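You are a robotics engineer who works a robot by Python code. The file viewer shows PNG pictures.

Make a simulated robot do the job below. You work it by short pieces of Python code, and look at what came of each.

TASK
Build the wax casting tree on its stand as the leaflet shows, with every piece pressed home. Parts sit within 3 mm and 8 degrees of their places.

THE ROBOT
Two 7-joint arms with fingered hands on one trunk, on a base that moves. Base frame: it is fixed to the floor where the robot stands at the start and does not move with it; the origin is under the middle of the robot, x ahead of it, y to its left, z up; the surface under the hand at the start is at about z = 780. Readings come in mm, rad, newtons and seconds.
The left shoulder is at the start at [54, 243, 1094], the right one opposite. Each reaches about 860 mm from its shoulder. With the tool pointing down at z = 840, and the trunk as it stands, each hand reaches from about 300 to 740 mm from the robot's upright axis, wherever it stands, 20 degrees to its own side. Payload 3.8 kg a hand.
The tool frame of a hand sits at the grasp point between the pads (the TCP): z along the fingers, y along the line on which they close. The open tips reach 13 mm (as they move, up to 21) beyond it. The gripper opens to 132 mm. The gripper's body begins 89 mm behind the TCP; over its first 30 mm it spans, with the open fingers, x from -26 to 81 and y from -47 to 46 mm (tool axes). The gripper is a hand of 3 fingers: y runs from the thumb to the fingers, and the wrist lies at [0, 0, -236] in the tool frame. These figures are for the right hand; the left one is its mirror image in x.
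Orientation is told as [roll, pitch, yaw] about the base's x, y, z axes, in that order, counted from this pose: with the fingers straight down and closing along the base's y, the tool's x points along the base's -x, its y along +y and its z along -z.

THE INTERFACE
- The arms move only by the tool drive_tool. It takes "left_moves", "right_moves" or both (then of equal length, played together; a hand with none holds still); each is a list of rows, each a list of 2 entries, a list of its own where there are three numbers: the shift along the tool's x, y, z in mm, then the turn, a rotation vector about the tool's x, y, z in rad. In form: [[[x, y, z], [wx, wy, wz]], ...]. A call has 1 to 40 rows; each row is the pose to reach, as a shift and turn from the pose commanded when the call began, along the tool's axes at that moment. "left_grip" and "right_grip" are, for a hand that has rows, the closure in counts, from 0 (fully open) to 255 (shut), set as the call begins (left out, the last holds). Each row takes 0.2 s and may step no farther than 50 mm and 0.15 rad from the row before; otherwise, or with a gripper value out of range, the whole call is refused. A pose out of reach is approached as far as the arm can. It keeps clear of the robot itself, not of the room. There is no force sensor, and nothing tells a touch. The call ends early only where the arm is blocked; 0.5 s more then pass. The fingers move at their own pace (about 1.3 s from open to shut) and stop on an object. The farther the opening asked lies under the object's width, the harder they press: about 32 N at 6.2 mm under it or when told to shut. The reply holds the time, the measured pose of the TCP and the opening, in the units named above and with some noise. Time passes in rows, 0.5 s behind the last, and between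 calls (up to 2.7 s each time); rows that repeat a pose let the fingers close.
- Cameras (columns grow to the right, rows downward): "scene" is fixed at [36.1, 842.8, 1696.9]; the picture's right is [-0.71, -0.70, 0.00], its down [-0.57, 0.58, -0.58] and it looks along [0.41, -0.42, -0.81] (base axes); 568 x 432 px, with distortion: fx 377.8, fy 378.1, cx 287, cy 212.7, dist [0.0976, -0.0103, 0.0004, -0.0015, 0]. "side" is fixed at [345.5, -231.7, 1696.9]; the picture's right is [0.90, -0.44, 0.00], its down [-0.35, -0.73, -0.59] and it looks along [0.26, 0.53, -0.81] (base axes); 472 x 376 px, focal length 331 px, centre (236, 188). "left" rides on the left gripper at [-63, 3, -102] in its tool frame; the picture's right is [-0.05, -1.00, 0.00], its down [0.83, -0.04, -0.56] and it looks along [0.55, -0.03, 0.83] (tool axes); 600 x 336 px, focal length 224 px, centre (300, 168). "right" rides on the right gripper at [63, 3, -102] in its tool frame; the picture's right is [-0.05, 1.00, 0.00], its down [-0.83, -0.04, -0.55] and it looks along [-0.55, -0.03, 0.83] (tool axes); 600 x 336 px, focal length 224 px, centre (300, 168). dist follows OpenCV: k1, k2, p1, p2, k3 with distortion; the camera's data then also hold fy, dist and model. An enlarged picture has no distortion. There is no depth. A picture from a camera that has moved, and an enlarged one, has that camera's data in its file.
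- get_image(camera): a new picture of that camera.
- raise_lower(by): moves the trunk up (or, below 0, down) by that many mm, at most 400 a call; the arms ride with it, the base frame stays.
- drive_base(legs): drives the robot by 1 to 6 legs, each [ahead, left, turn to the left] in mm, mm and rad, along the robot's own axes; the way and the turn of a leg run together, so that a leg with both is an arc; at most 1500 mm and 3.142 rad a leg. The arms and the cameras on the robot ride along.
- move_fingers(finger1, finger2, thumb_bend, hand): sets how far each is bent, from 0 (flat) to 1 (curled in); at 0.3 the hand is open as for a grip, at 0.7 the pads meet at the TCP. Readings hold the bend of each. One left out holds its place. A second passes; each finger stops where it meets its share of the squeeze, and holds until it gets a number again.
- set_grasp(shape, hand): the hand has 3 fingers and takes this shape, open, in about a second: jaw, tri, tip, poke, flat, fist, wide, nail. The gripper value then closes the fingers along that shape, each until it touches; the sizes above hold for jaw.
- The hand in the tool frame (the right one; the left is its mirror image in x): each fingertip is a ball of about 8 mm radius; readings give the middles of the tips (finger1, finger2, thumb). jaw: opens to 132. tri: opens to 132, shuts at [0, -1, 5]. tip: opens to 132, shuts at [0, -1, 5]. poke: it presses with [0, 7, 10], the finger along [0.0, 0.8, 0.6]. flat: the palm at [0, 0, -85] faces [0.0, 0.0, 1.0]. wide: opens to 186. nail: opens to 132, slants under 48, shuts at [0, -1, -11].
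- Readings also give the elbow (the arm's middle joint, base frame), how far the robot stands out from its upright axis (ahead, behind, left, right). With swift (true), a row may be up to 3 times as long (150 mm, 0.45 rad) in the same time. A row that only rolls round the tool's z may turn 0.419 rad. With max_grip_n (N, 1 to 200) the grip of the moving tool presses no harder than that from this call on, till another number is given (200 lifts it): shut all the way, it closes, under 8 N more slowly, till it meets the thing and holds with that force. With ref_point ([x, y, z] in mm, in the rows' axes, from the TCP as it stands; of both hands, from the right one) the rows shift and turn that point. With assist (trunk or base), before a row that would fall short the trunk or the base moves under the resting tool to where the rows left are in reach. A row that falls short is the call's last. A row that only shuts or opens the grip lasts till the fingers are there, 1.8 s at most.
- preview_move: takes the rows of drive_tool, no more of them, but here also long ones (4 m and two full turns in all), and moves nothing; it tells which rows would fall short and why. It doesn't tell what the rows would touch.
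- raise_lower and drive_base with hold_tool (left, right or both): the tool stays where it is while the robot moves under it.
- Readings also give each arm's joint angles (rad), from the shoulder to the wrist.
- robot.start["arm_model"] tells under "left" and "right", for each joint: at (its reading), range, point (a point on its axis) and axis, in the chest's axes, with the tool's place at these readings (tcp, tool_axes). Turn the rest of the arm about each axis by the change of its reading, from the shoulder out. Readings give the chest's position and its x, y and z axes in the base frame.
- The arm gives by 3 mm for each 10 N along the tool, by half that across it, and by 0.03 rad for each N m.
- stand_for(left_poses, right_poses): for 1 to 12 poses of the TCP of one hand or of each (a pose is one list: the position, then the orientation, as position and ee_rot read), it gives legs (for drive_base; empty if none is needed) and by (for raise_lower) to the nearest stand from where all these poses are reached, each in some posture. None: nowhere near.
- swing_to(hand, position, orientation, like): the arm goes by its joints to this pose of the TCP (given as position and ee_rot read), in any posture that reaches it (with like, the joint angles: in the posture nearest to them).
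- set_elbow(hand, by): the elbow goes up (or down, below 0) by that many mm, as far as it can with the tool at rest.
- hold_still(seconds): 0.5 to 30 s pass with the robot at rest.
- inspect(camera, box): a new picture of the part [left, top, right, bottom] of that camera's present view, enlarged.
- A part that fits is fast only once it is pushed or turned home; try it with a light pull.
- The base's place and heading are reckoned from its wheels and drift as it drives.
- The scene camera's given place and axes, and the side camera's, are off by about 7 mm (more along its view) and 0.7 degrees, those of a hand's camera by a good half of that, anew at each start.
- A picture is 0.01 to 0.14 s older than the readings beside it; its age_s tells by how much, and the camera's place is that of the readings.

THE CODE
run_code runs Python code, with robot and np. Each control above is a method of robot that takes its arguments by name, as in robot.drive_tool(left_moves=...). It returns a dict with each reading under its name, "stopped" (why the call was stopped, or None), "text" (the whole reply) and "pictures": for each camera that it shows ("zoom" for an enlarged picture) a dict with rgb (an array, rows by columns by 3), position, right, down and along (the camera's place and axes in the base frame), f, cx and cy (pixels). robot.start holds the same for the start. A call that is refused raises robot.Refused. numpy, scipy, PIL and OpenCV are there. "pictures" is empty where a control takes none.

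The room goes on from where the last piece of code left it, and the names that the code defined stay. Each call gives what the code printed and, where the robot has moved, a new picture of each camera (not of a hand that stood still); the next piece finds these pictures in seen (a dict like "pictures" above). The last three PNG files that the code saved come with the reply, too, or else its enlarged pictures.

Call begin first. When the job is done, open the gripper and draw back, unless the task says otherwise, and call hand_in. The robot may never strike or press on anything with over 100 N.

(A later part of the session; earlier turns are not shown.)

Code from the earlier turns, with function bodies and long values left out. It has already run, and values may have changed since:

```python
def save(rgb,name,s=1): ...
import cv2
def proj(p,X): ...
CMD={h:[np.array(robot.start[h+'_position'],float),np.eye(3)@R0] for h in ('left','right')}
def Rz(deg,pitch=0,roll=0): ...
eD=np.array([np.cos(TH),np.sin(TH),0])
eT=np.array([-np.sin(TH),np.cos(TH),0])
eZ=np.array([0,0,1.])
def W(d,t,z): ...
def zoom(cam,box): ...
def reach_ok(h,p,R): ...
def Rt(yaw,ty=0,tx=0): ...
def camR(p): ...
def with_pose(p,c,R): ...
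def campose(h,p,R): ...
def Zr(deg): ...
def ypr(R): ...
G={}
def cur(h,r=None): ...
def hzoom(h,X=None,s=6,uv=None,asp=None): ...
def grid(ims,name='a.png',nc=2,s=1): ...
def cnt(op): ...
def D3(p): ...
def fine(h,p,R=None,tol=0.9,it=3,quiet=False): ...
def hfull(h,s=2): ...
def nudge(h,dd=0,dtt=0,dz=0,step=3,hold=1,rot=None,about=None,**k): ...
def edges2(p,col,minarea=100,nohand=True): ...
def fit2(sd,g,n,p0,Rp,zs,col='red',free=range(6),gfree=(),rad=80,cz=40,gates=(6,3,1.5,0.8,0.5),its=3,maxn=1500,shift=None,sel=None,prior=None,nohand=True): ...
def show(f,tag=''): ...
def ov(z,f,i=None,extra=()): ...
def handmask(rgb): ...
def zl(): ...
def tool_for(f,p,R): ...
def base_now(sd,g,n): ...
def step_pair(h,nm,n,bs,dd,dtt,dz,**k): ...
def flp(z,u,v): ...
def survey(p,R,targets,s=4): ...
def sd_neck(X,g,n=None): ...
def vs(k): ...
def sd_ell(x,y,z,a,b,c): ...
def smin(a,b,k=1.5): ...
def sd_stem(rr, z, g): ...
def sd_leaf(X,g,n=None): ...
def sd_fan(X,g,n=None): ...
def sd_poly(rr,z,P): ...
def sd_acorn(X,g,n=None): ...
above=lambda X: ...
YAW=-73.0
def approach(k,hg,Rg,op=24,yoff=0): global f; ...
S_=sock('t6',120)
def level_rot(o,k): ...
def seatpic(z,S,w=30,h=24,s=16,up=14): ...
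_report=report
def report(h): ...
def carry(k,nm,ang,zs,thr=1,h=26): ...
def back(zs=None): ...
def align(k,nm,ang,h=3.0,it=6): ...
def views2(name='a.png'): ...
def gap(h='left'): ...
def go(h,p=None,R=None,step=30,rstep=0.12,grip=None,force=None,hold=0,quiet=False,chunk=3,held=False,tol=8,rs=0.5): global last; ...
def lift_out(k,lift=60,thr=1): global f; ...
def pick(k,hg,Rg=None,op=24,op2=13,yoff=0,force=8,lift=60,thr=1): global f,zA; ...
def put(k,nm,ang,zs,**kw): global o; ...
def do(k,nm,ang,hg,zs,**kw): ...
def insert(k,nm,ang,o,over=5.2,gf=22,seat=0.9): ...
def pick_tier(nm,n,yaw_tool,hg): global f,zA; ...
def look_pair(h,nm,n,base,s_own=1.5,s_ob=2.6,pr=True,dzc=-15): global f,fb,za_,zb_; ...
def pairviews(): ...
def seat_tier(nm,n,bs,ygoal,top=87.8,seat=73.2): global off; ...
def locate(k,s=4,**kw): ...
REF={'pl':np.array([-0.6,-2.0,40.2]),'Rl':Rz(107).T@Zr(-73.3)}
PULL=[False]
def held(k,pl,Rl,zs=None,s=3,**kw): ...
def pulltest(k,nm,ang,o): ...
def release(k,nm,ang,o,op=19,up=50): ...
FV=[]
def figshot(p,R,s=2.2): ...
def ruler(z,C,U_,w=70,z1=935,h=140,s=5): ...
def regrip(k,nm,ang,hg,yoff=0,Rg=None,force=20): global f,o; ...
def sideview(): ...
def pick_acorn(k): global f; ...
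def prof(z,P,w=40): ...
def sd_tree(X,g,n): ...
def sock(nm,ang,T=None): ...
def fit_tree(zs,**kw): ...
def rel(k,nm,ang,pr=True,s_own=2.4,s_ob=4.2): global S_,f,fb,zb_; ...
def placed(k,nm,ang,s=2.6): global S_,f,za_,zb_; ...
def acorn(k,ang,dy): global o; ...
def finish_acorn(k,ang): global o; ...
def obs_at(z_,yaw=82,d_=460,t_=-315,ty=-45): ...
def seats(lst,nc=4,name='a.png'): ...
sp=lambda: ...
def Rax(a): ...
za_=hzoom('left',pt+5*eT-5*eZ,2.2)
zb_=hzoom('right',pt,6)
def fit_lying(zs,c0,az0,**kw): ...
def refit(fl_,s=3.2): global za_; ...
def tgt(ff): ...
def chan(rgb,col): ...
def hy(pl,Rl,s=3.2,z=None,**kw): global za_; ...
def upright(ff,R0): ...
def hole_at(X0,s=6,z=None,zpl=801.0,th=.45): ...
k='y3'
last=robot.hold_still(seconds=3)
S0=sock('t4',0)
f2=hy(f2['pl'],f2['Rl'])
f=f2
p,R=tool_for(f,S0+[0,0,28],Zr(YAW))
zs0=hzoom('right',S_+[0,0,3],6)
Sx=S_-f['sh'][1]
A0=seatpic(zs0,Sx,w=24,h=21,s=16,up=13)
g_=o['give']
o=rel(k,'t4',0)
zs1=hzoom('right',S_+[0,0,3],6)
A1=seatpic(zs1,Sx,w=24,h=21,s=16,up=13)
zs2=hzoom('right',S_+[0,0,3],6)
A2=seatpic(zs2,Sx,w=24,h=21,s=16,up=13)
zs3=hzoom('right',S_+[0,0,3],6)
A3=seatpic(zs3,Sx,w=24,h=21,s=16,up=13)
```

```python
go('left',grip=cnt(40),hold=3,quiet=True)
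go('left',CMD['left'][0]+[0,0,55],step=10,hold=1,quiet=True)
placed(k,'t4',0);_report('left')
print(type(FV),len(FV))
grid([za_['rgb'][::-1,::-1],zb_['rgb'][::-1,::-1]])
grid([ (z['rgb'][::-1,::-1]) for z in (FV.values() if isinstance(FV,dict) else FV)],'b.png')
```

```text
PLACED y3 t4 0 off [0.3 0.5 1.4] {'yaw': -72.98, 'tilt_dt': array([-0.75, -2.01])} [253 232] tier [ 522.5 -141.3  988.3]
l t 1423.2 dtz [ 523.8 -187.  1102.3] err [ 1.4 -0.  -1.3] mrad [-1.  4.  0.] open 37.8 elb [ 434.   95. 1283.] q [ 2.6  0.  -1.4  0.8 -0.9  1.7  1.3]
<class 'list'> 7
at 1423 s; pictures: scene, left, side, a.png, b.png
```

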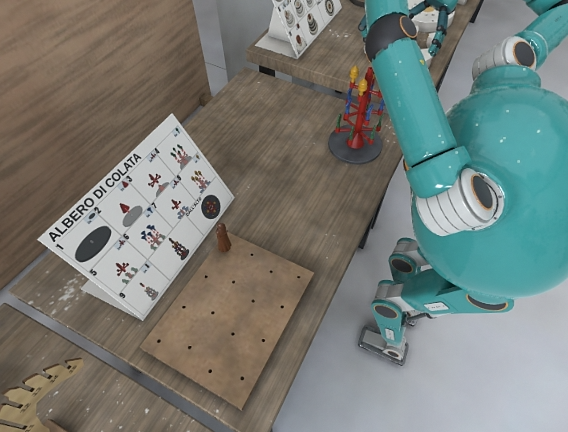

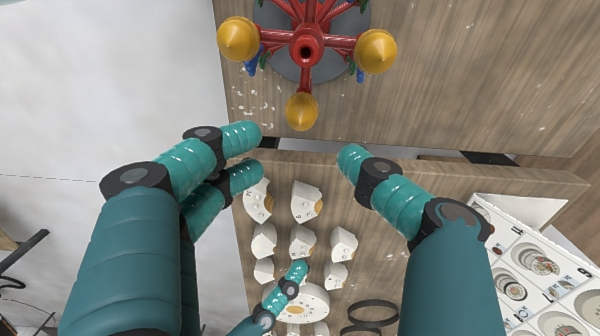

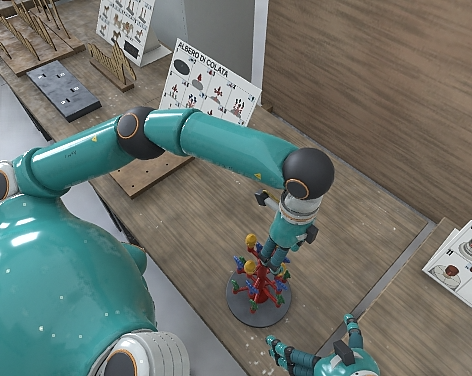

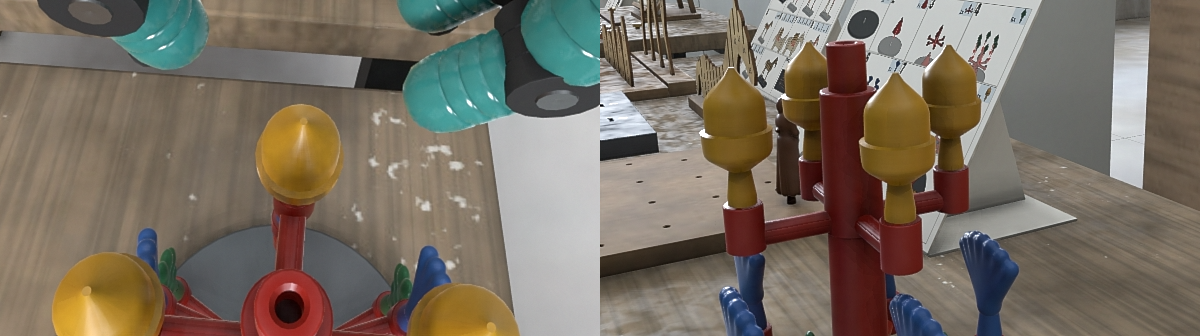

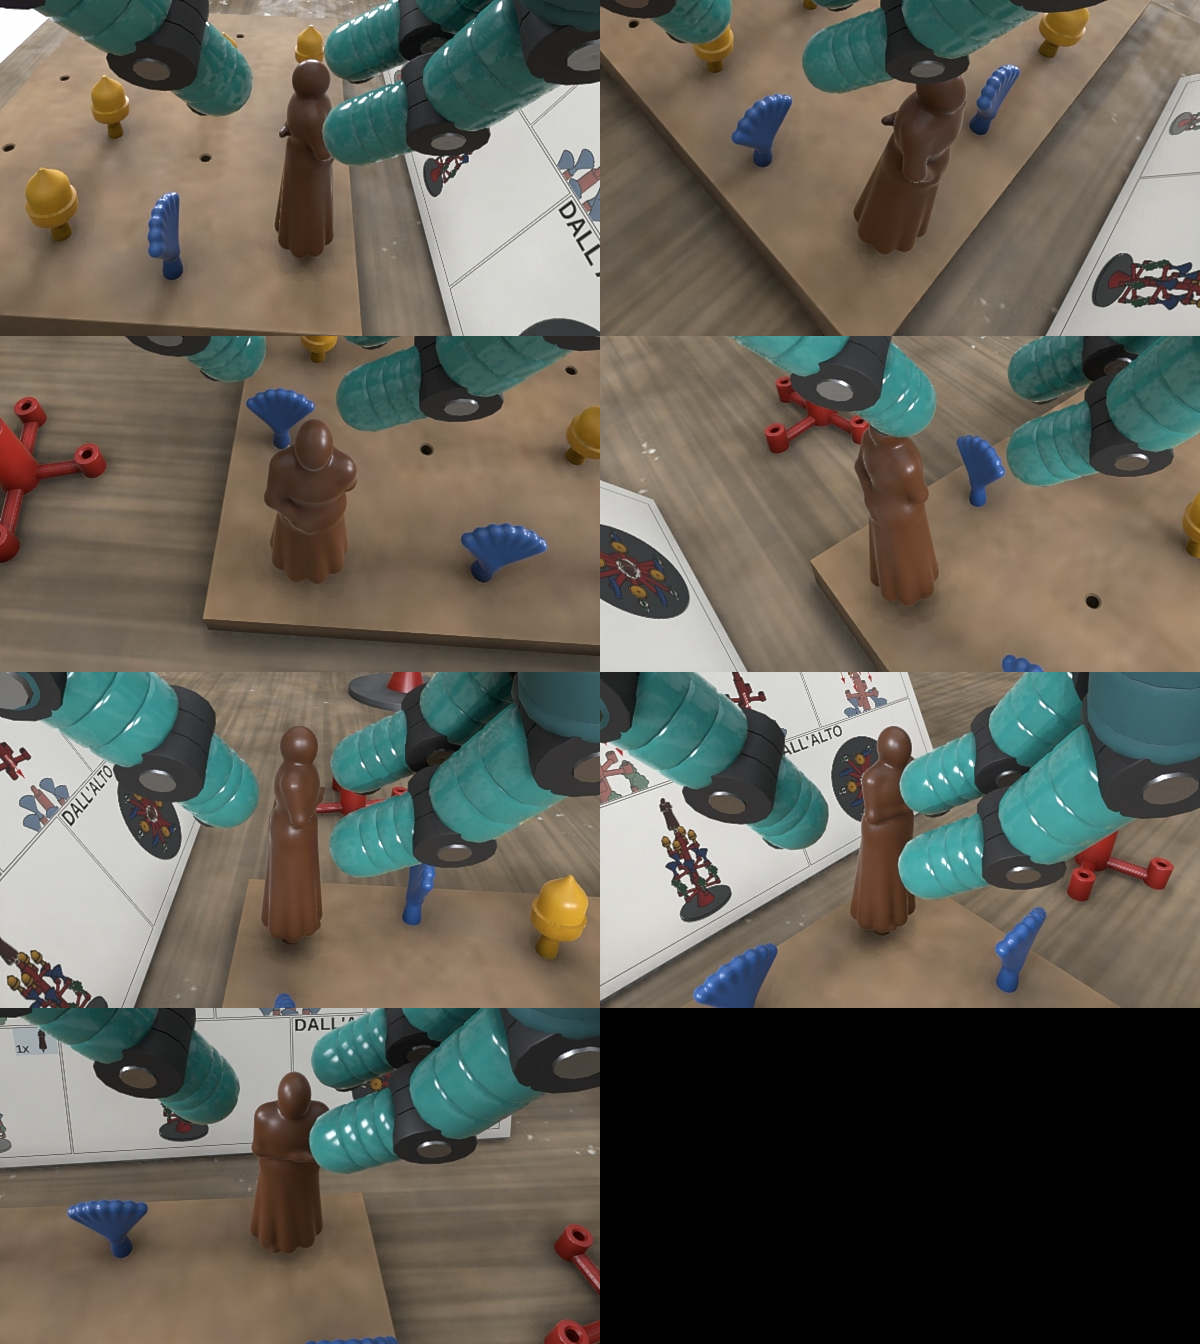

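```python
print('obs cam',D3(campose('right',*cur('right'))[0]),D3(cur('right')[0]),last['right_joint angles'])
for z_ in (1130,1175,1200): print(z_,reach_ok('left',W(521.6,-141.5,z_),Rz(107)))
for z in FV: print(D3(z['position']).round(),z.get('h'),round(z['f']))
_chan1=chan
def chan(rgb,col):
    if col=='brown':
        f=cv2.GaussianBlur(rgb.astype(np.float32),(0,0),0.7);r,g,b=f[...,0],f[...,1],f[...,2]
        q=(r-g)/(r+g+12);return np.minimum(np.minimum(q-0.145,0.33-q),0.3-(g-b)/(g+b+12))
    return _chan1(rgb,col)
ims=[]
for z in FV[:6]:
    P=edges2(z,'brown');im=z['rgb'].copy();im[P[:,1].astype(int),P[:,0].astype(int)]=(255,255,0);ims.append(im[::-1,::-1])
grid(ims)
```

```text
obs cam [ 410.18 -422.78 1107.83] [ 461.4  -314.42 1074.3 ] [2.492, 2.457, -1.716, 2.143, 2.347, -1.473, -2.407]
1130 True
1175 True
1200 True
[ 664.  232. 1037.] left 491
[ 703.  302. 1056.] left 491
[ 757.  420. 1072.] left 491
[ 741.  548. 1046.] left 491
[ 659.  624. 1004.] left 491
[ 531.  569. 1011.] left 491
[ 522.  437. 1055.] left 491
at 1423 s; pictures: scene, side, a.png
```

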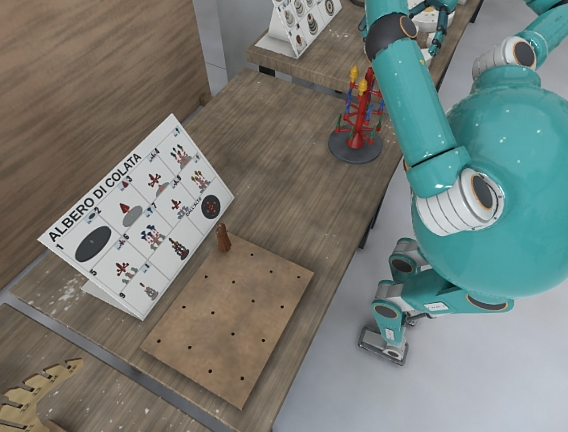

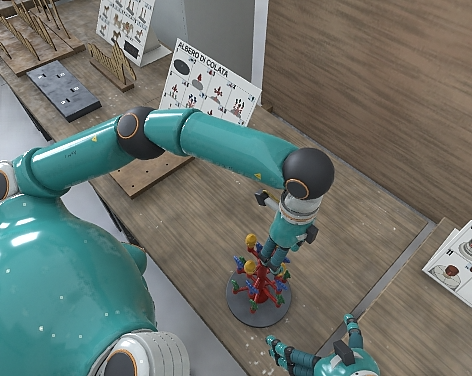

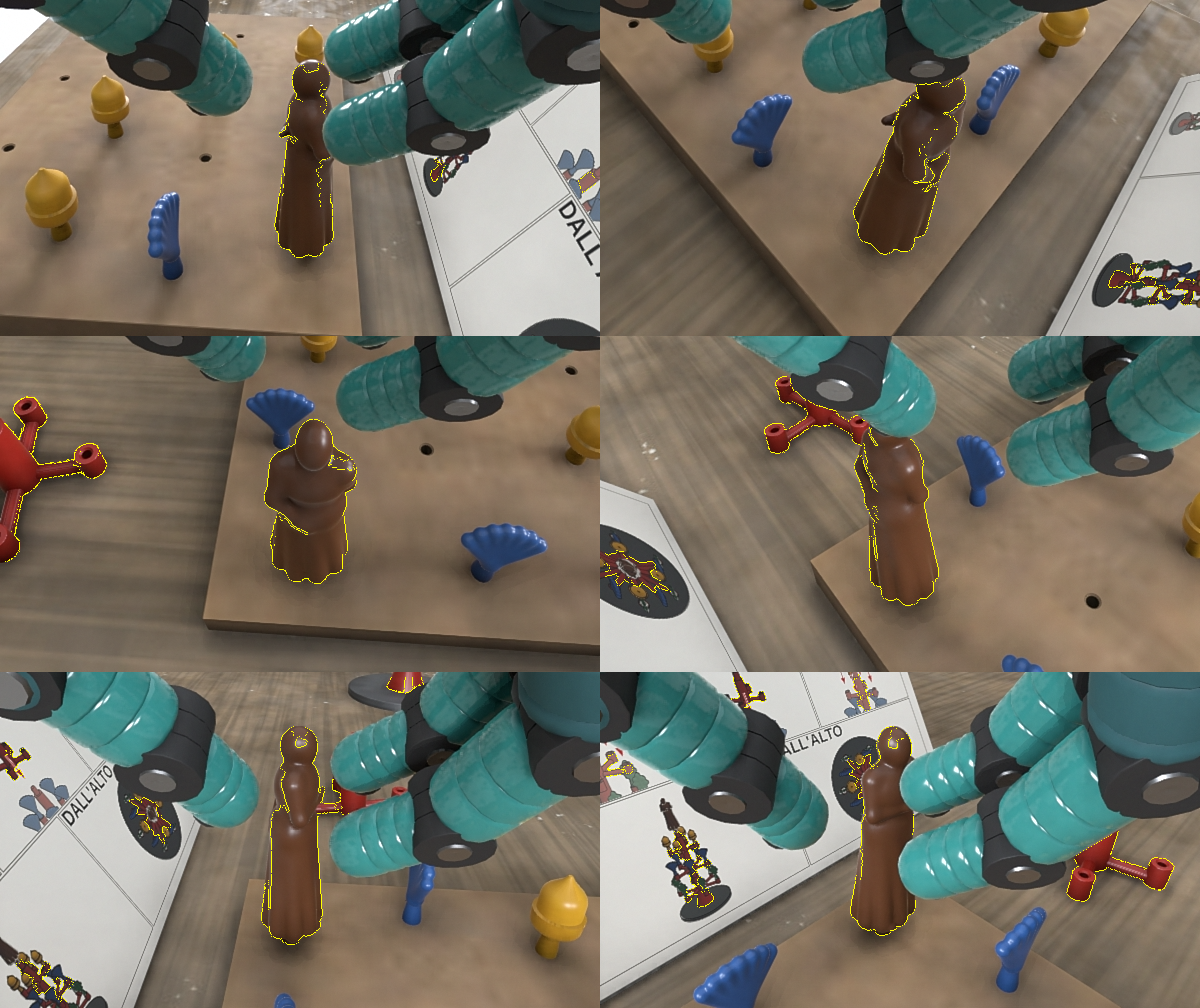

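```python
p0=CMD['left'][0];go('left',[p0[0],p0[1],1125],quiet=True,step=20);go('left',W(520,120,1125),quiet=True)
go('left',W(520,300,1030),Rz(107),quiet=True);go('left',W(520,480,960),grip=0,quiet=True)
FC=W(666,418.5,802.5);FW=[]
def figview(yaw,dist,z_,ty=35,s=1.7):
    az=np.radians(yaw-17);p_=FC+dist*(np.cos(az)*eD+np.sin(az)*eT);p_[2]=z_;R_=Rt(yaw,ty)
    assert reach_ok('left',p_,R_);go('left',p_,R_,step=20,hold=2,quiet=True);_report('left')
    FW.append(hzoom('left',FC+[0,0,68],s));FW.append(hzoom('left',FC+[0,0,18],4))
figview(197,85,870)
figview(160,85,870)
figview(122,85,870)
grid([z['rgb'][::-1,::-1] for z in FW])
```

```text
l t 1439.9 dtz [583.1 417.1 871.3] err [ 2.1 -1.4  1.3] mrad [-1. -4.  0.] open 132.2 elb [ 254.  595. 1202.] q [ 1.8  1.9 -1.8  2.4 -2.4  0.8  2.9]
l t 1442.1 dtz [600.3 469.1 870.7] err [ 2.2 -0.5  0.7] mrad [-0.  5. -1.] open 132.2 elb [ 236.  598. 1206.] q [ 1.7  2.  -1.8  2.  -1.   0.5  0.9]
l t 1444.5 dtz [643.9 499.8 869.3] err [-0.1 -0.8 -0.7] mrad [ 1. -1.  4.] open 132.2 elb [ 337.  581. 1175.] q [ 1.7  1.7 -1.8  1.3 -0.5  1.1 -0.1]
at 1444 s; pictures: scene, left, side, a.png
```

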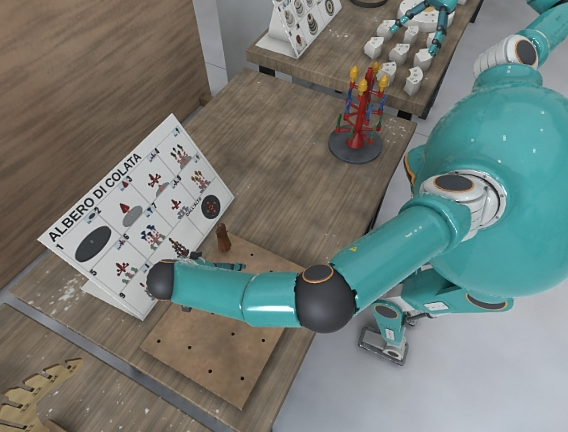

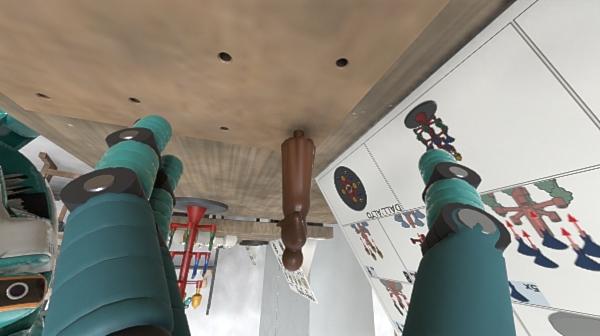

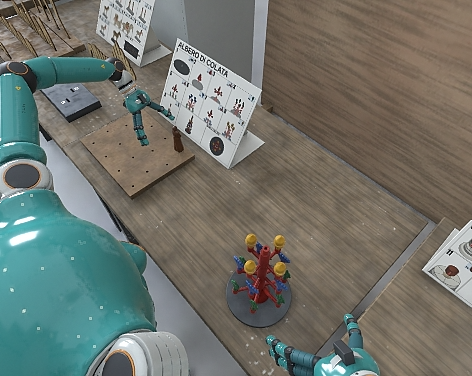

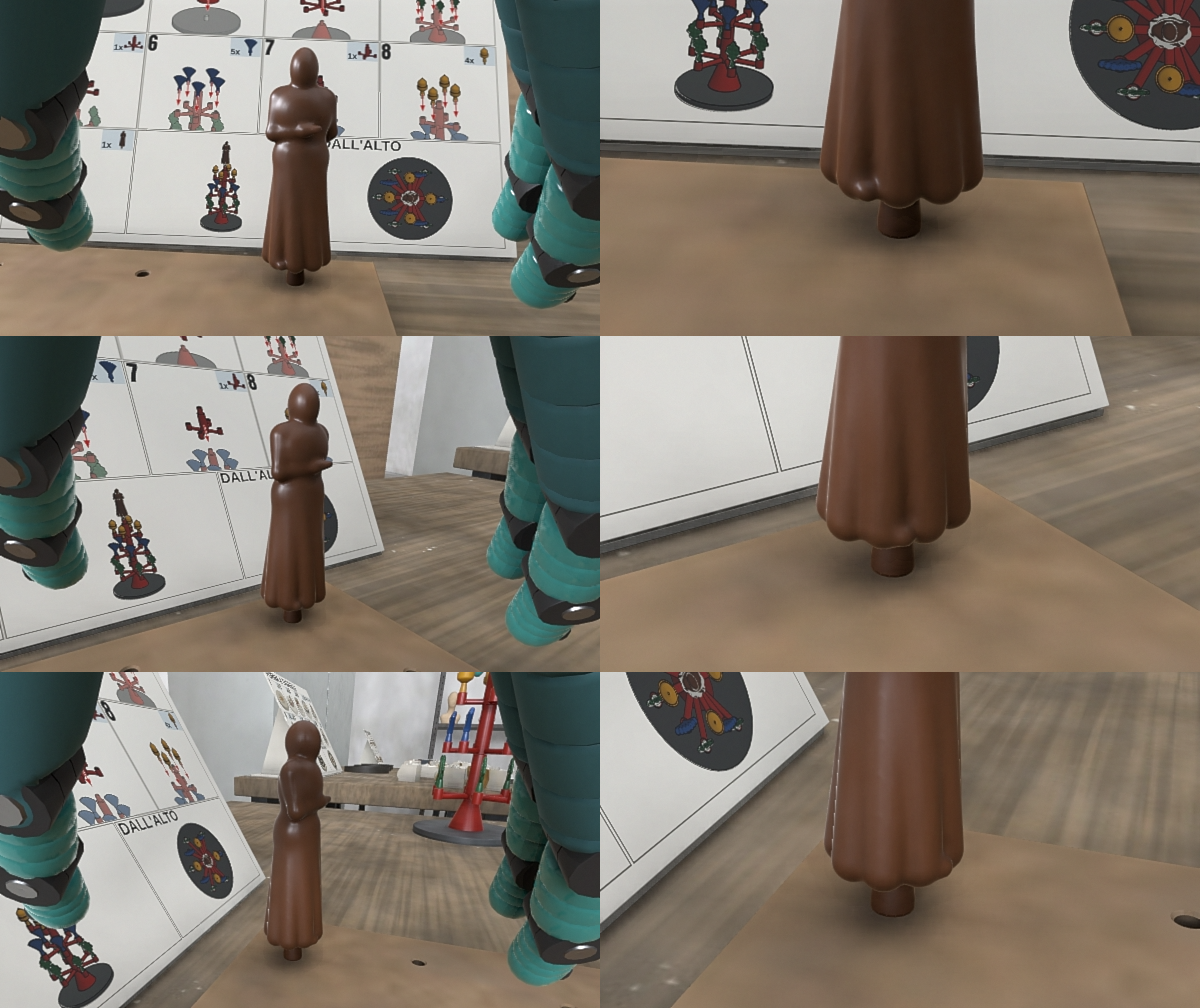

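```python
def sd_ell(X,c,a):
    q=(X-c);k0=np.linalg.norm(q/a,axis=-1);k1=np.linalg.norm(q/a**2,axis=-1)+1e-9;return k0*(k0-1)/k1
def sd_cap(X,a,b,r):
    ab=b-a;t=np.clip(((X-a)@ab)/(ab@ab+1e-9),0,1);return np.linalg.norm(X-a-t[...,None]*ab,axis=-1)-r
ZS=np.array([12.,30,50,70,80])
def sd_fig(X,g,n=None):
    # local x = -t, y = +d
    g=np.asarray(g);rr=np.hypot(X[...,0],X[...,1]);z=X[...,2]
    d=sd_stem(rr,z,g)
    S=g[7:27].reshape(5,4);a,b,cx,cy=[np.interp(z,ZS,S[:,i]) for i in range(4)]
    x,y=X[...,0]-cx,X[...,1]-cy;k0=np.hypot(x/a,y/b);k1=np.hypot(x/a**2,y/b**2)+1e-9;e=k0*(k0-1)/k1
    r_=3.;u,v=e+r_,np.maximum(g[27]-z,z-84)+r_
    d=np.minimum(d,np.hypot(np.maximum(u,0),np.maximum(v,0))+np.minimum(np.maximum(u,v),0)-r_)
    d=np.minimum(d,sd_ell(X,g[28:31],g[31:34]))       # head
    d=np.minimum(d,sd_ell(X,g[34:37],g[37:40]))       # chest
    sl,sr,el,er,hd,hb=g[40:43],g[43:46],g[46:49],g[49:52],g[52:55],g[55:58]
    for A,B,r in ((sl,sr,g[58]),(sl,el,g[59]),(sr,er,g[59]),(el,hd,g[60]),(er,hb,g[60])): d=np.minimum(d,sd_cap(X,A,B,r))
    return d
g0=np.r_[G['acorn'][:7],[19,16,0,0, 17,14,0,0, 15,12.5,0,0, 14,11,0,0, 13,10,0,0],10,[0,0,114],[7.5,8,10],[0,0,90],[13,10.5,14],[-11,0,99],[11,0,99],[-14,-4,82],[14,4,82],[7,-12,82],[-4,11,76],5.5,4.8,3.5]
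ZF=FW+FV
sh_=[0,0.01,1,1,1,1]+[1.5]*7
ff=fit2(sd_fig,g0,0,FC,Zr(YAW),FW,col='brown',rad=72,cz=60,free=[0,1],gates=(6,3,2),its=2,maxn=350,shift=sh_[:6]);show(ff)
ff=fit2(sd_fig,g0,0,ff['p'],Zr(YAW),ZF,col='brown',rad=72,cz=60,free=[0,1],gfree=[0,1]+list(range(7,61)),gates=(4,2.5,1.5,1,.7),its=2,maxn=350,shift=sh_);show(ff)
gf_=ff['g'];print(gf_[:7]);print(gf_[7:27].reshape(5,4));print(gf_[27],gf_[28:58].reshape(-1,3),gf_[58:])
grid([ov(z,ff,i)[::-1,::-1][:,150:450] for i,z in enumerate(ZF[:12])],nc=4)
```

```text
dtz [674.69 418.43 802.5 ] {'yaw': -73.0, 'tilt_dt': array([0., 0.])}  rms 0.74 [115 156 179 347 171 204] [350 350 350 350 350 350] sh [[-0.0, 0.0, -0.0], [1.0, 4.6, 1.1], [3.2, 3.2, -0.8], [6.5, 5.2, 0.4]] sd [0.15 0.06]
   dtz [672.16 418.71 802.5 ] {'yaw': -73.0, 'tilt_dt': array([0., 0.])}  rms 0.3 [110  96 132 258 146 171 147 100 200 122 110 168 194] [350 350 350 350 350 350 350 350 350 350 350 350 350] sh [[-0.0, -0.0, -0.0], [-1.4, 1.0, 1.7], [-2.3, 1.9, 2.5], [0.5, -1.2, 0.4]] sd [0.18 0.12 0.21 2.49 0.1  0.1 ]
[  8.45 -16.36  12.     2.85  11.4    1.75   1.1 ]
[[19.7  17.16  0.19 -4.6 ]
 [17.41 14.38  0.31 -5.44]
 [15.05 12.78 -0.17 -4.96]
 [13.9  11.27  0.14 -4.97]
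 [ 3.79  1.58 -1.1   4.64]]
14.875525975535188 [[  0.2    0.44 115.02]
 [  6.63  10.14   4.08]
 [ -0.26   2.59  90.86]
 [  7.44   1.54   6.83]
 [-14.52   3.89 102.78]
 [ 14.12  -3.16 102.27]
 [-14.4   -6.03  78.91]
 [ 17.48   6.33  74.91]
 [  5.3  -13.37  79.01]
 [ -6.11  14.8   74.76]] [1.52 1.06 2.85]
at 1444 s; pictures: a.png
```

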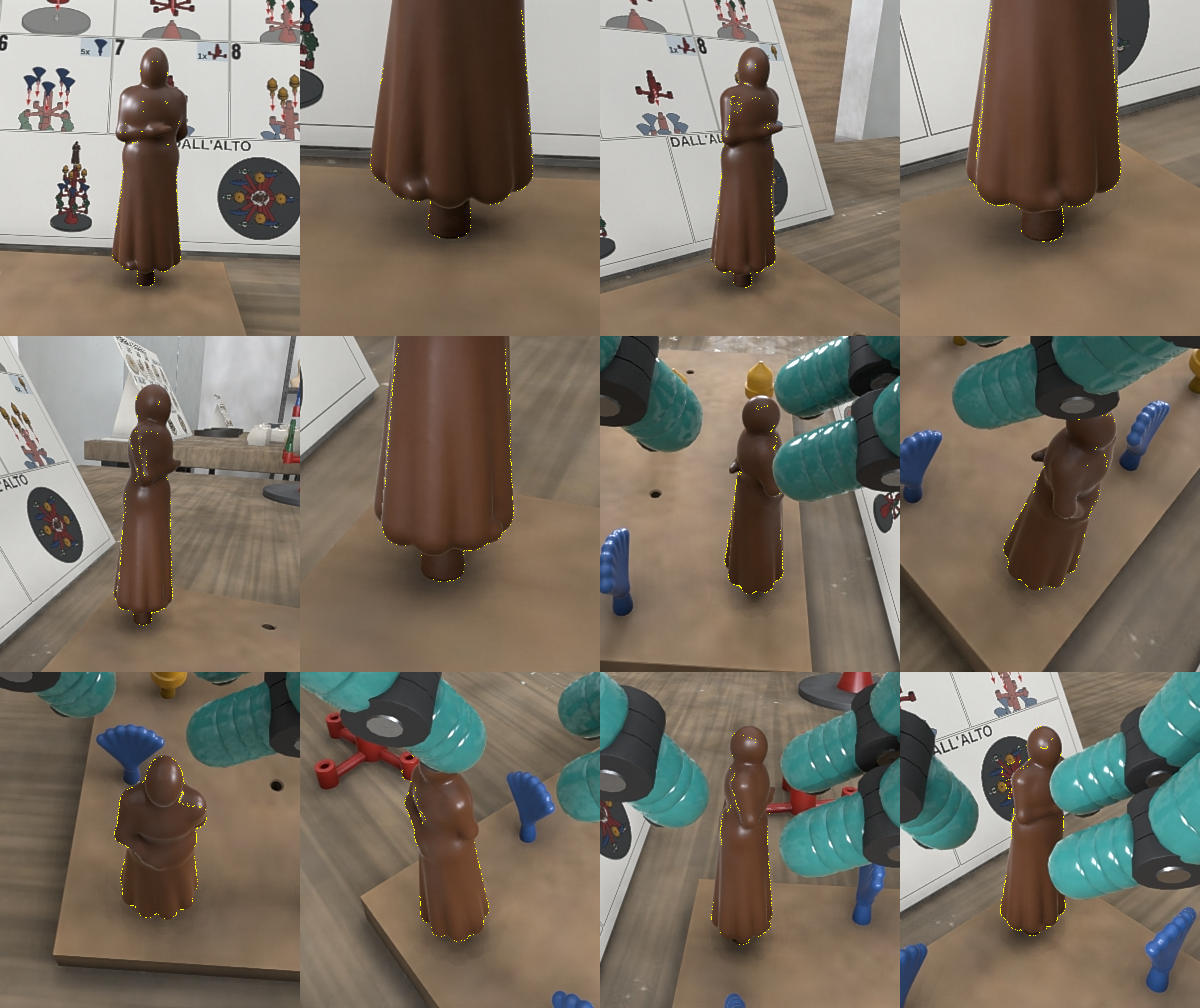

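```python
def surf_pts(g):
    xs=np.arange(-24,24.1,1.);zs=np.arange(-12,128,1.);X=np.stack(np.meshgrid(xs,xs,zs,indexing='ij'),-1).reshape(-1,3)
    v=sd_fig(X,g);return X[(v<-.3)&(v>-2.5)]
def mmask(z,p,R,SP,zmin=-99):
    Q=SP[SP[:,2]>zmin];uv=proj(z,p+Q@R.T);m=np.zeros(z['rgb'].shape[:2],np.uint8)
    dep=(p+Q@R.T-z['position'])@z['along'];ok=dep>20
    for (u,v),d_ in zip(uv[ok],dep[ok]):
        if -20<u<620 and -20<v<356: cv2.circle(m,(int(u*4),int(v*4)),int(max(4,4*.75*z['f']/d_)),1,-1,shift=2)
    return m
def gc_edges(z,p,R,SP,band=3.0,zmin=0,nohand=True):
    m=mmask(z,p,R,SP,zmin);px=z['f']/np.linalg.norm(p+40*R[:,2]-z['position'])
    di=cv2.distanceTransform(m,cv2.DIST_L2,3)-cv2.distanceTransform(1-m,cv2.DIST_L2,3)
    k=np.where(di>0,cv2.GC_PR_FGD,cv2.GC_PR_BGD).astype(np.uint8);k[di>band*px]=cv2.GC_FGD;k[di<-1.5*band*px]=cv2.GC_BGD
    hm=handmask(z['rgb'])>0;c=z['rgb'].astype(int)
    k[(hm&(c[...,0]<c[...,1]+4))]=cv2.GC_BGD
    ys,xs=np.where(di>-2.5*band*px);y0,y1,x0,x1=ys.min(),ys.max()+1,xs.min(),xs.max()+1
    kk=np.ascontiguousarray(k[y0:y1,x0:x1]);cv2.grabCut(np.ascontiguousarray(z['rgb'][y0:y1,x0:x1]),kk,None,np.zeros((1,65)),np.zeros((1,65)),3,cv2.GC_INIT_WITH_MASK)
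    out=np.zeros(m.shape,np.float32);out[y0:y1,x0:x1]=(kk&1);GCM[0]=out-.5
    z['Ebrown'+str(nohand)]=edges2(z,'gc',nohand=nohand)
GCM=[None]
_chan2=chan
def chan(rgb,col): return GCM[0] if col=='gc' else _chan2(rgb,col)
g1=g0.copy();g1[27]=12;SP=surf_pts(g1);p1=W(667,418.5,802.5)
import time;t0=time.time()
for z in ZF: gc_edges(z,p1,Zr(YAW),SP,band=4)
print(time.time()-t0)
def eim(z,key='EbrownTrue'):
    P=z[key];im=z['rgb'].copy();im[np.clip(P[:,1].astype(int),0,335),np.clip(P[:,0].astype(int),0,599)]=(255,255,0);return im
grid([eim(z)[::-1,::-1][:,150:450] for z in ZF[:12]],nc=4)
```

```text
3.25041127204895
at 1444 s; pictures: a.png
```

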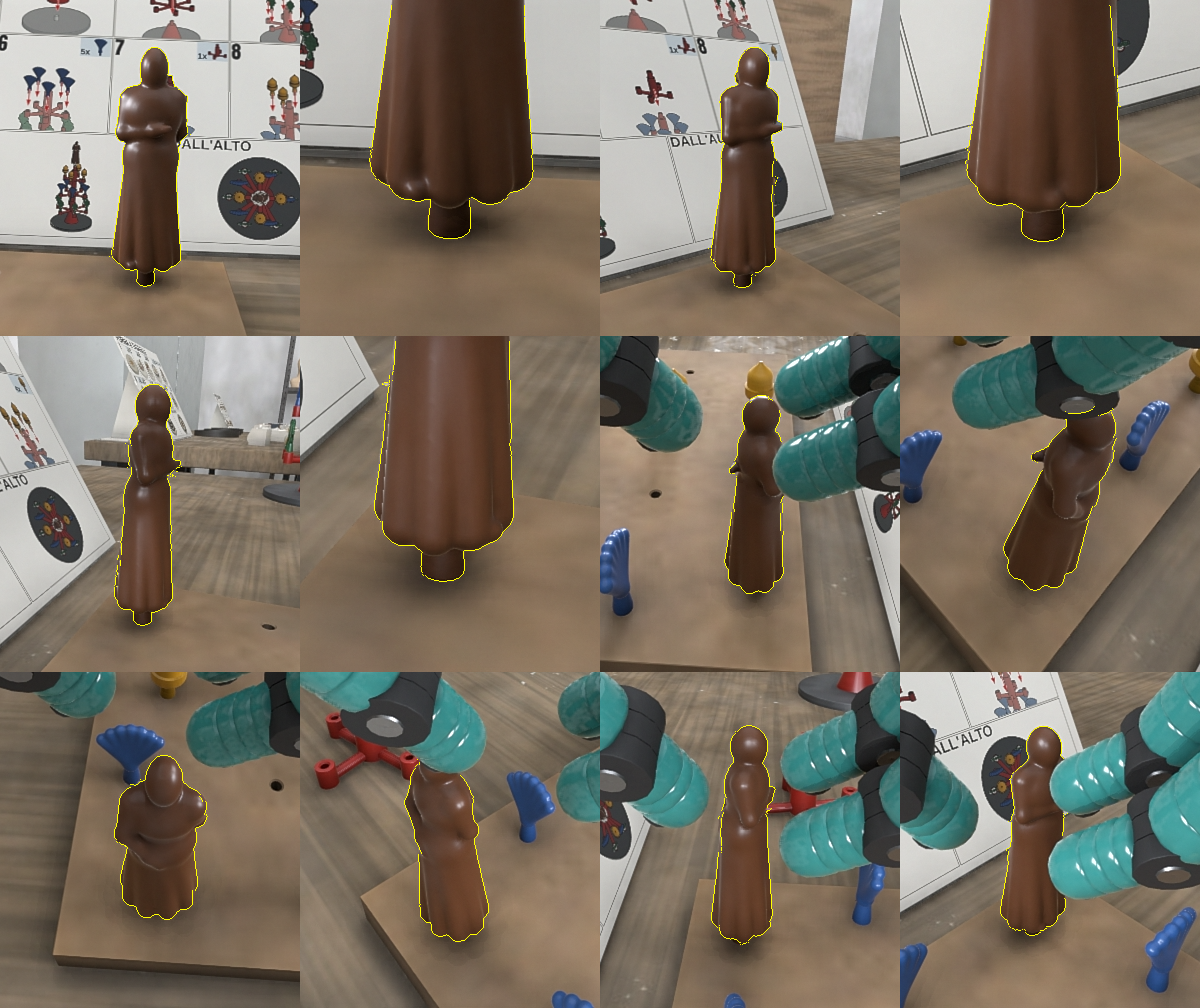

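```python
sh_=[1]*6+[1.5]*7
f0=fit2(sd_fig,g1,0,p1,Zr(YAW),FW,col='brown',rad=72,cz=60,free=[0,1],gates=(3,1.5,.8),its=3,maxn=900,shift=sh_[:6],sel=lambda X:(X[:,2]<9)&(np.hypot(X[:,0],X[:,1])<9),prior=[3,3,1,1,1,1]);show(f0)
ZF2=[with_pose(z,z['position']+f0['sh'][i],camR(z)) for i,z in enumerate(FW)]+FV
for a,b in zip(ZF2,ZF): a['EbrownTrue']=b['EbrownTrue']
ff=fit2(sd_fig,g1,0,f0['p'],Zr(YAW),ZF2,col='brown',rad=72,cz=60,free=[0,1],gfree=[0]+list(range(7,61)),gates=(4,2.5,1.5,1,.7),its=3,maxn=450,shift=[.3]*6+[1.5]*7,prior=[.3,.3,1,1,1,1]);show(ff)
gf_=ff['g'];print(gf_[:7]);print(gf_[7:27].reshape(5,4));print(gf_[27],gf_[28:58].reshape(-1,3),gf_[58:])
grid([ov(z,ff,i)[::-1,::-1][:,150:450] for i,z in enumerate(ZF2[:12])],nc=4)
```

```text
dtz [667.98 418.33 802.5 ] {'yaw': -73.0, 'tilt_dt': array([0., 0.])}  rms 0.18 [26 66 25 62 23 56] [543 568 541 572 538 559] sh [[-0.6, -0.3, -0.5], [-0.4, -0.3, -0.6], [0.0, 0.2, 0.1], [-0.0, 0.2, 0.2]] sd [0.57 0.46]
   dtz [667.85 418.34 802.5 ] {'yaw': -73.0, 'tilt_dt': array([0., 0.])}  rms 0.23 [414 429 391 406 397 417 333 347 340 334 394 318 350] [450 450 450 450 450 450 379 435 407 379 450 348 417] sh [[0.1, 0.2, -0.2], [0.4, 0.1, -0.4], [-0.1, -0.1, -0.2], [-0.3, -0.0, 0.1]] sd [0.15 0.13 0.05 0.06 0.06 0.07]
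[ 5.47  4.   12.    2.85 11.4   1.75  1.1 ]
[[19.93 16.88 -0.05 -0.16]
 [18.03 15.09 -0.21  0.07]
 [15.34 13.11 -0.29 -0.24]
 [14.04 11.6  -0.09 -0.05]
 [14.31 10.69 -0.17 -0.14]]
14.158682053868164 [[ -0.1   -1.04 114.56]
 [  6.82   8.64  10.01]
 [ -0.28  -0.69  94.41]
 [ 15.3   10.72  15.72]
 [-11.22   0.63 100.93]
 [ 11.05   0.46 100.85]
 [-13.3   -3.08  85.02]
 [ 13.62   5.66  85.31]
 [  7.72 -15.5   85.39]
 [  3.17  11.55  74.49]] [5.41 4.64 1.73]
at 1444 s; pictures: a.png
```

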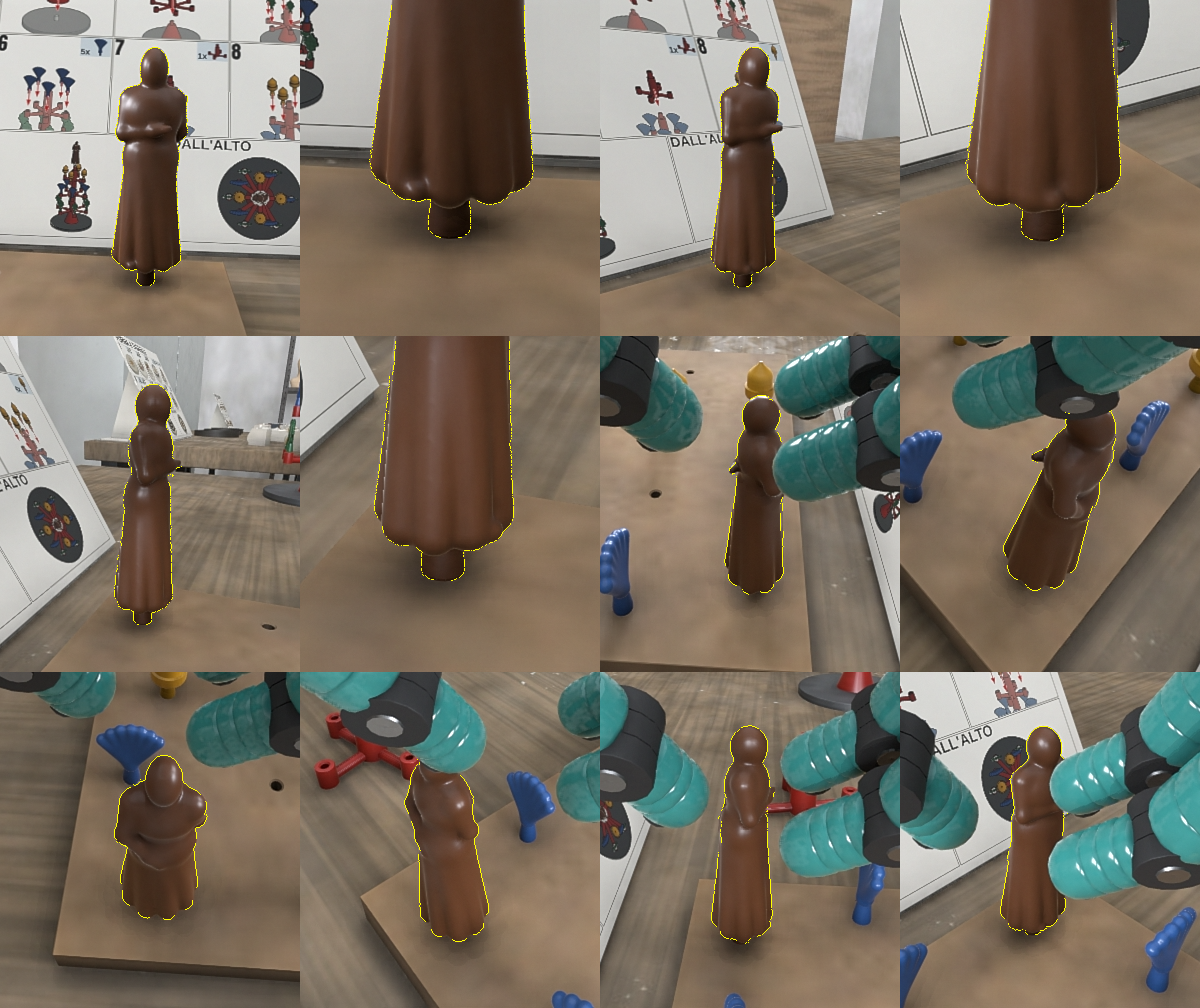

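```python
G['fig']=gf_;SP=surf_pts(gf_);FC=ff['p']
go('left',W(610,520,900),Rt(150,35),step=20,quiet=True)
p_,R_=W(620,530,890),Rt(185,35);assert reach_ok('left',p_,R_);go('left',p_,R_,step=20,hold=2,quiet=True);_report('left')
zf=hfull('left');save(zf['rgb'][::-1,::-1],'a.png',2)
```

```text
l t 1448.4 dtz [620.3 529.7 889.2] err [ 0.3 -0.3 -0.8] mrad [ 0. -3.  2.] open 132.2 elb [ 225.  596. 1217.] q [ 1.5  2.  -1.6  2.  -1.5  0.5  1.7]
at 1448 s; pictures: scene, left, side
```

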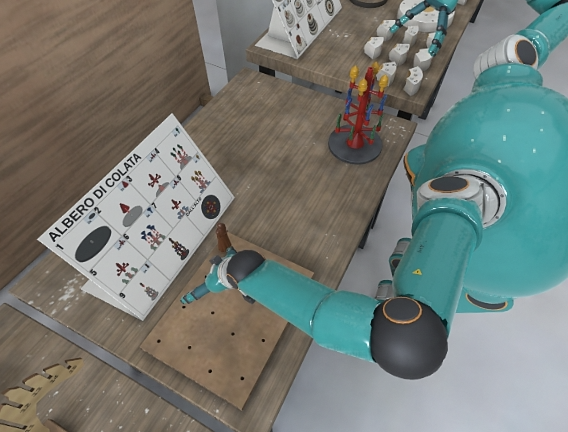

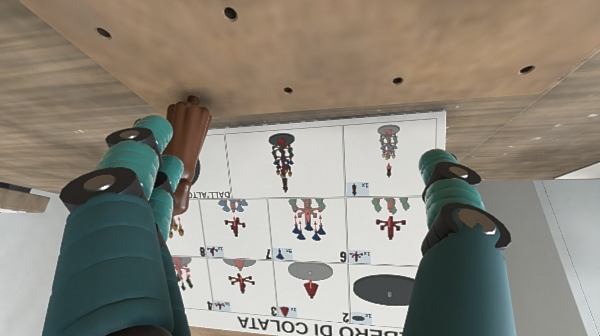

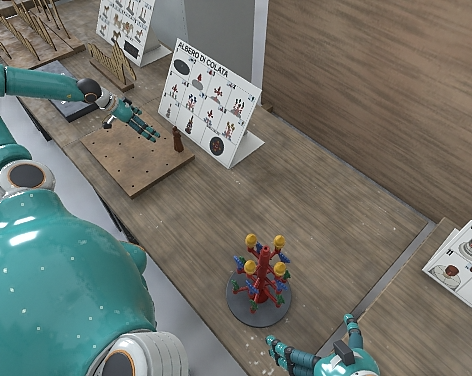

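```python
a=zoom('left',[243,128,323,198]);b=zoom('left',[348,118,428,188])
print(a['rgb'].shape)
ca=lambda z:np.clip(255*(z['rgb'][::-1,::-1]/255.)**0.6,0,255).astype(np.uint8)
grid([ca(a),ca(b)],s=2)
```

```text
(336, 600, 3)
at 1448 s; pictures: none, as the robot has not moved
```

```python
from PIL import Image
Image.fromarray(np.hstack([ca(a)[:,150:450],ca(b)[:,150:450]])).resize((1500,840),Image.BICUBIC).save('leaf9.png')
import os;print(os.getcwd(),[ (n,os.path.getsize(n)) for n in ('a.png','leaf9.png')])
```

```text
/workdir/runs/start0 [('a.png', 872246), ('leaf9.png', 645019)]
at 1448 s; pictures: leaf9.png
```

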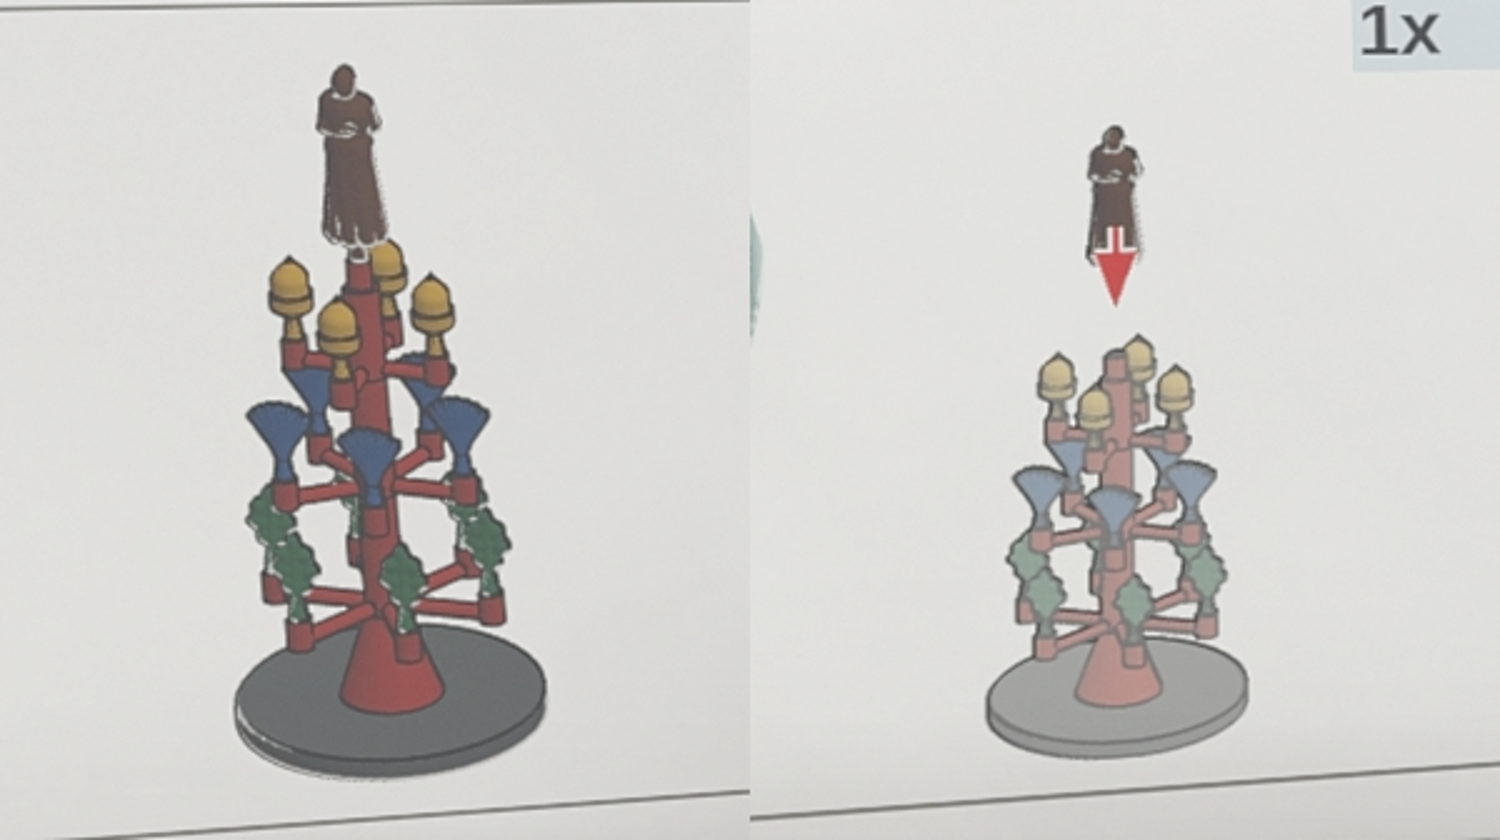

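```python
go('left',W(600,540,960),Rt(150,20),step=20,quiet=True)
go('left',W(640,470,975),Rz(107),step=20,grip=cnt(64),quiet=True)
go('left',FC+[0,0,160],Rz(107),step=15,hold=1,quiet=True);_report('left')
def figloc(p,R,s=2.0,cz=70,free=(0,1,5),prior=(4,4,1,1,1,2),band=3):
    global za_
    za_=hzoom('left',p+cz*R[:,2],s);gc_edges(za_,p,R,SP,band=band)
    ff=fit2(sd_fig,G['fig'],0,p,R,[za_],col='brown',rad=72,cz=58,free=free,gates=(3,1.5,1,.7),prior=list(prior),maxn=700);show(ff);return ff
f=figloc(FC,Zr(YAW),s=2.2,cz=85)
grid([eim(za_)[::-1,::-1],ov(za_,f)[::-1,::-1]],'fig1.png')
```

```text
l t 1456.7 dtz [667.5 418.3 965.7] err [-0.3 -0.   3.2] mrad [-1.  1. -5.] open 64.1 elb [ 397.  544. 1193.] q [ 1.8  1.5 -1.3  1.6 -1.4  1.6  0.5]
   dtz [668.42 418.51 802.5 ] {'yaw': -74.13, 'tilt_dt': array([0., 0.])}  rms 0.25 [285] [353] sh [] sd [0.04 0.06 0.44]
at 1457 s; pictures: scene, left, side, fig1.png
```

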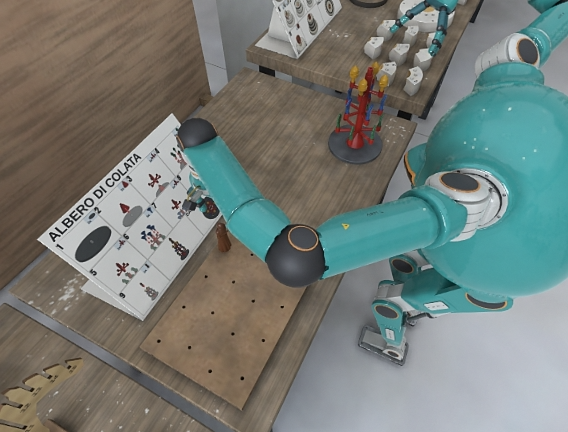

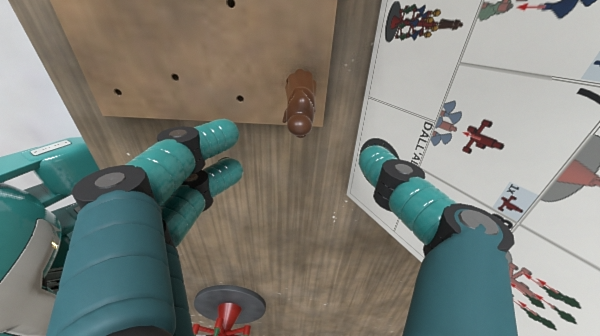

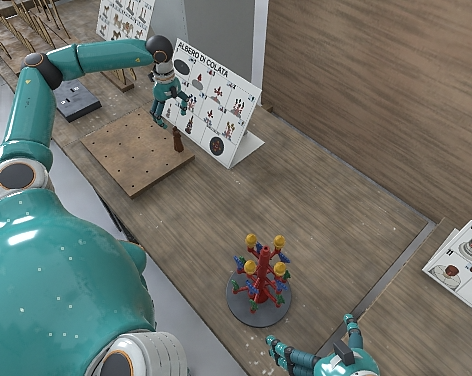

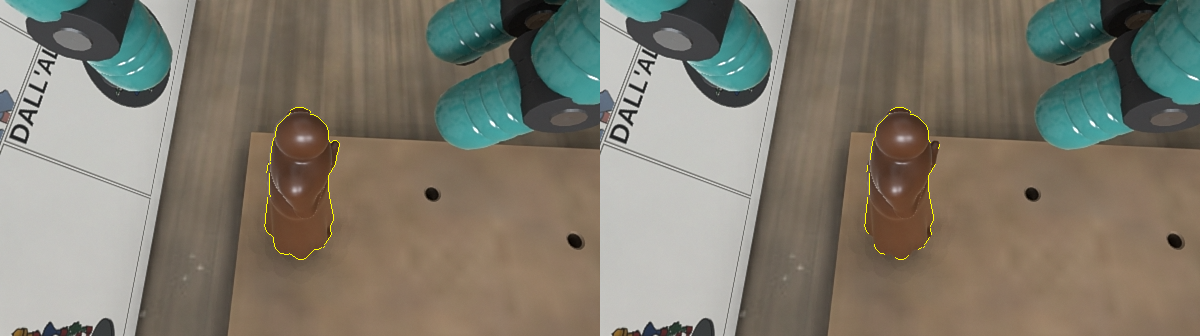

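```python
Rg=Rz(107);off=64.5*eZ-1.5*Rg[:,1]
fine('left',f['p']+off+[0,0,75],Rg,it=2,quiet=True,tol=1.3)
go('left',f['p']+off+[0,0,30],Rg,step=12,hold=1,quiet=True)
f=figloc(f['p'],Zr(YAW),s=1.6,cz=80);e=D3(f['p']+off-cur('left')[0]);print(e)
nudge('left',e[0]*.8,e[1]*.8,e[2],step=10)
for i in range(3):
    f=figloc(f['p'],Zr(YAW),s=1.4,cz=88);e=D3(f['p']+off-cur('left')[0]);print(e)
    if (np.hypot(*e[:2])<0.9 and abs(e[2])<1.5) or i==2: break
    nudge('left',*(e*.8))
_report('left')
grid([eim(za_)[::-1,::-1],ov(za_,f)[::-1,::-1]],'fig2.png')
```

```text
dtz [667.79 420.16 802.5 ] {'yaw': -73.01, 'tilt_dt': array([0., 0.])}  rms 0.23 [373] [437] sh [] sd [0.04 0.07 0.56]
[ -0.77   0.71 -29.3 ]
   dtz [667.18 417.68 802.5 ] {'yaw': -73.97, 'tilt_dt': array([0., 0.])}  rms 0.23 [487] [538] sh [] sd [0.03 0.07 0.63]
[-0.47 -1.51 -0.4 ]
   dtz [668.11 418.53 802.5 ] {'yaw': -73.76, 'tilt_dt': array([0., 0.])}  rms 0.23 [488] [541] sh [] sd [0.03 0.07 0.62]
[ 0.07 -0.23 -0.5 ]
l t 1461.5 dtz [669.5 418.8 867.5] err [0.6 0.9 0.1] mrad [-1.  2.  4.] open 64.1 elb [ 402.  545. 1156.] q [ 1.6  1.4 -1.4  1.6 -1.5  1.4  0.6]
at 1462 s; pictures: scene, left, side, fig2.png
```

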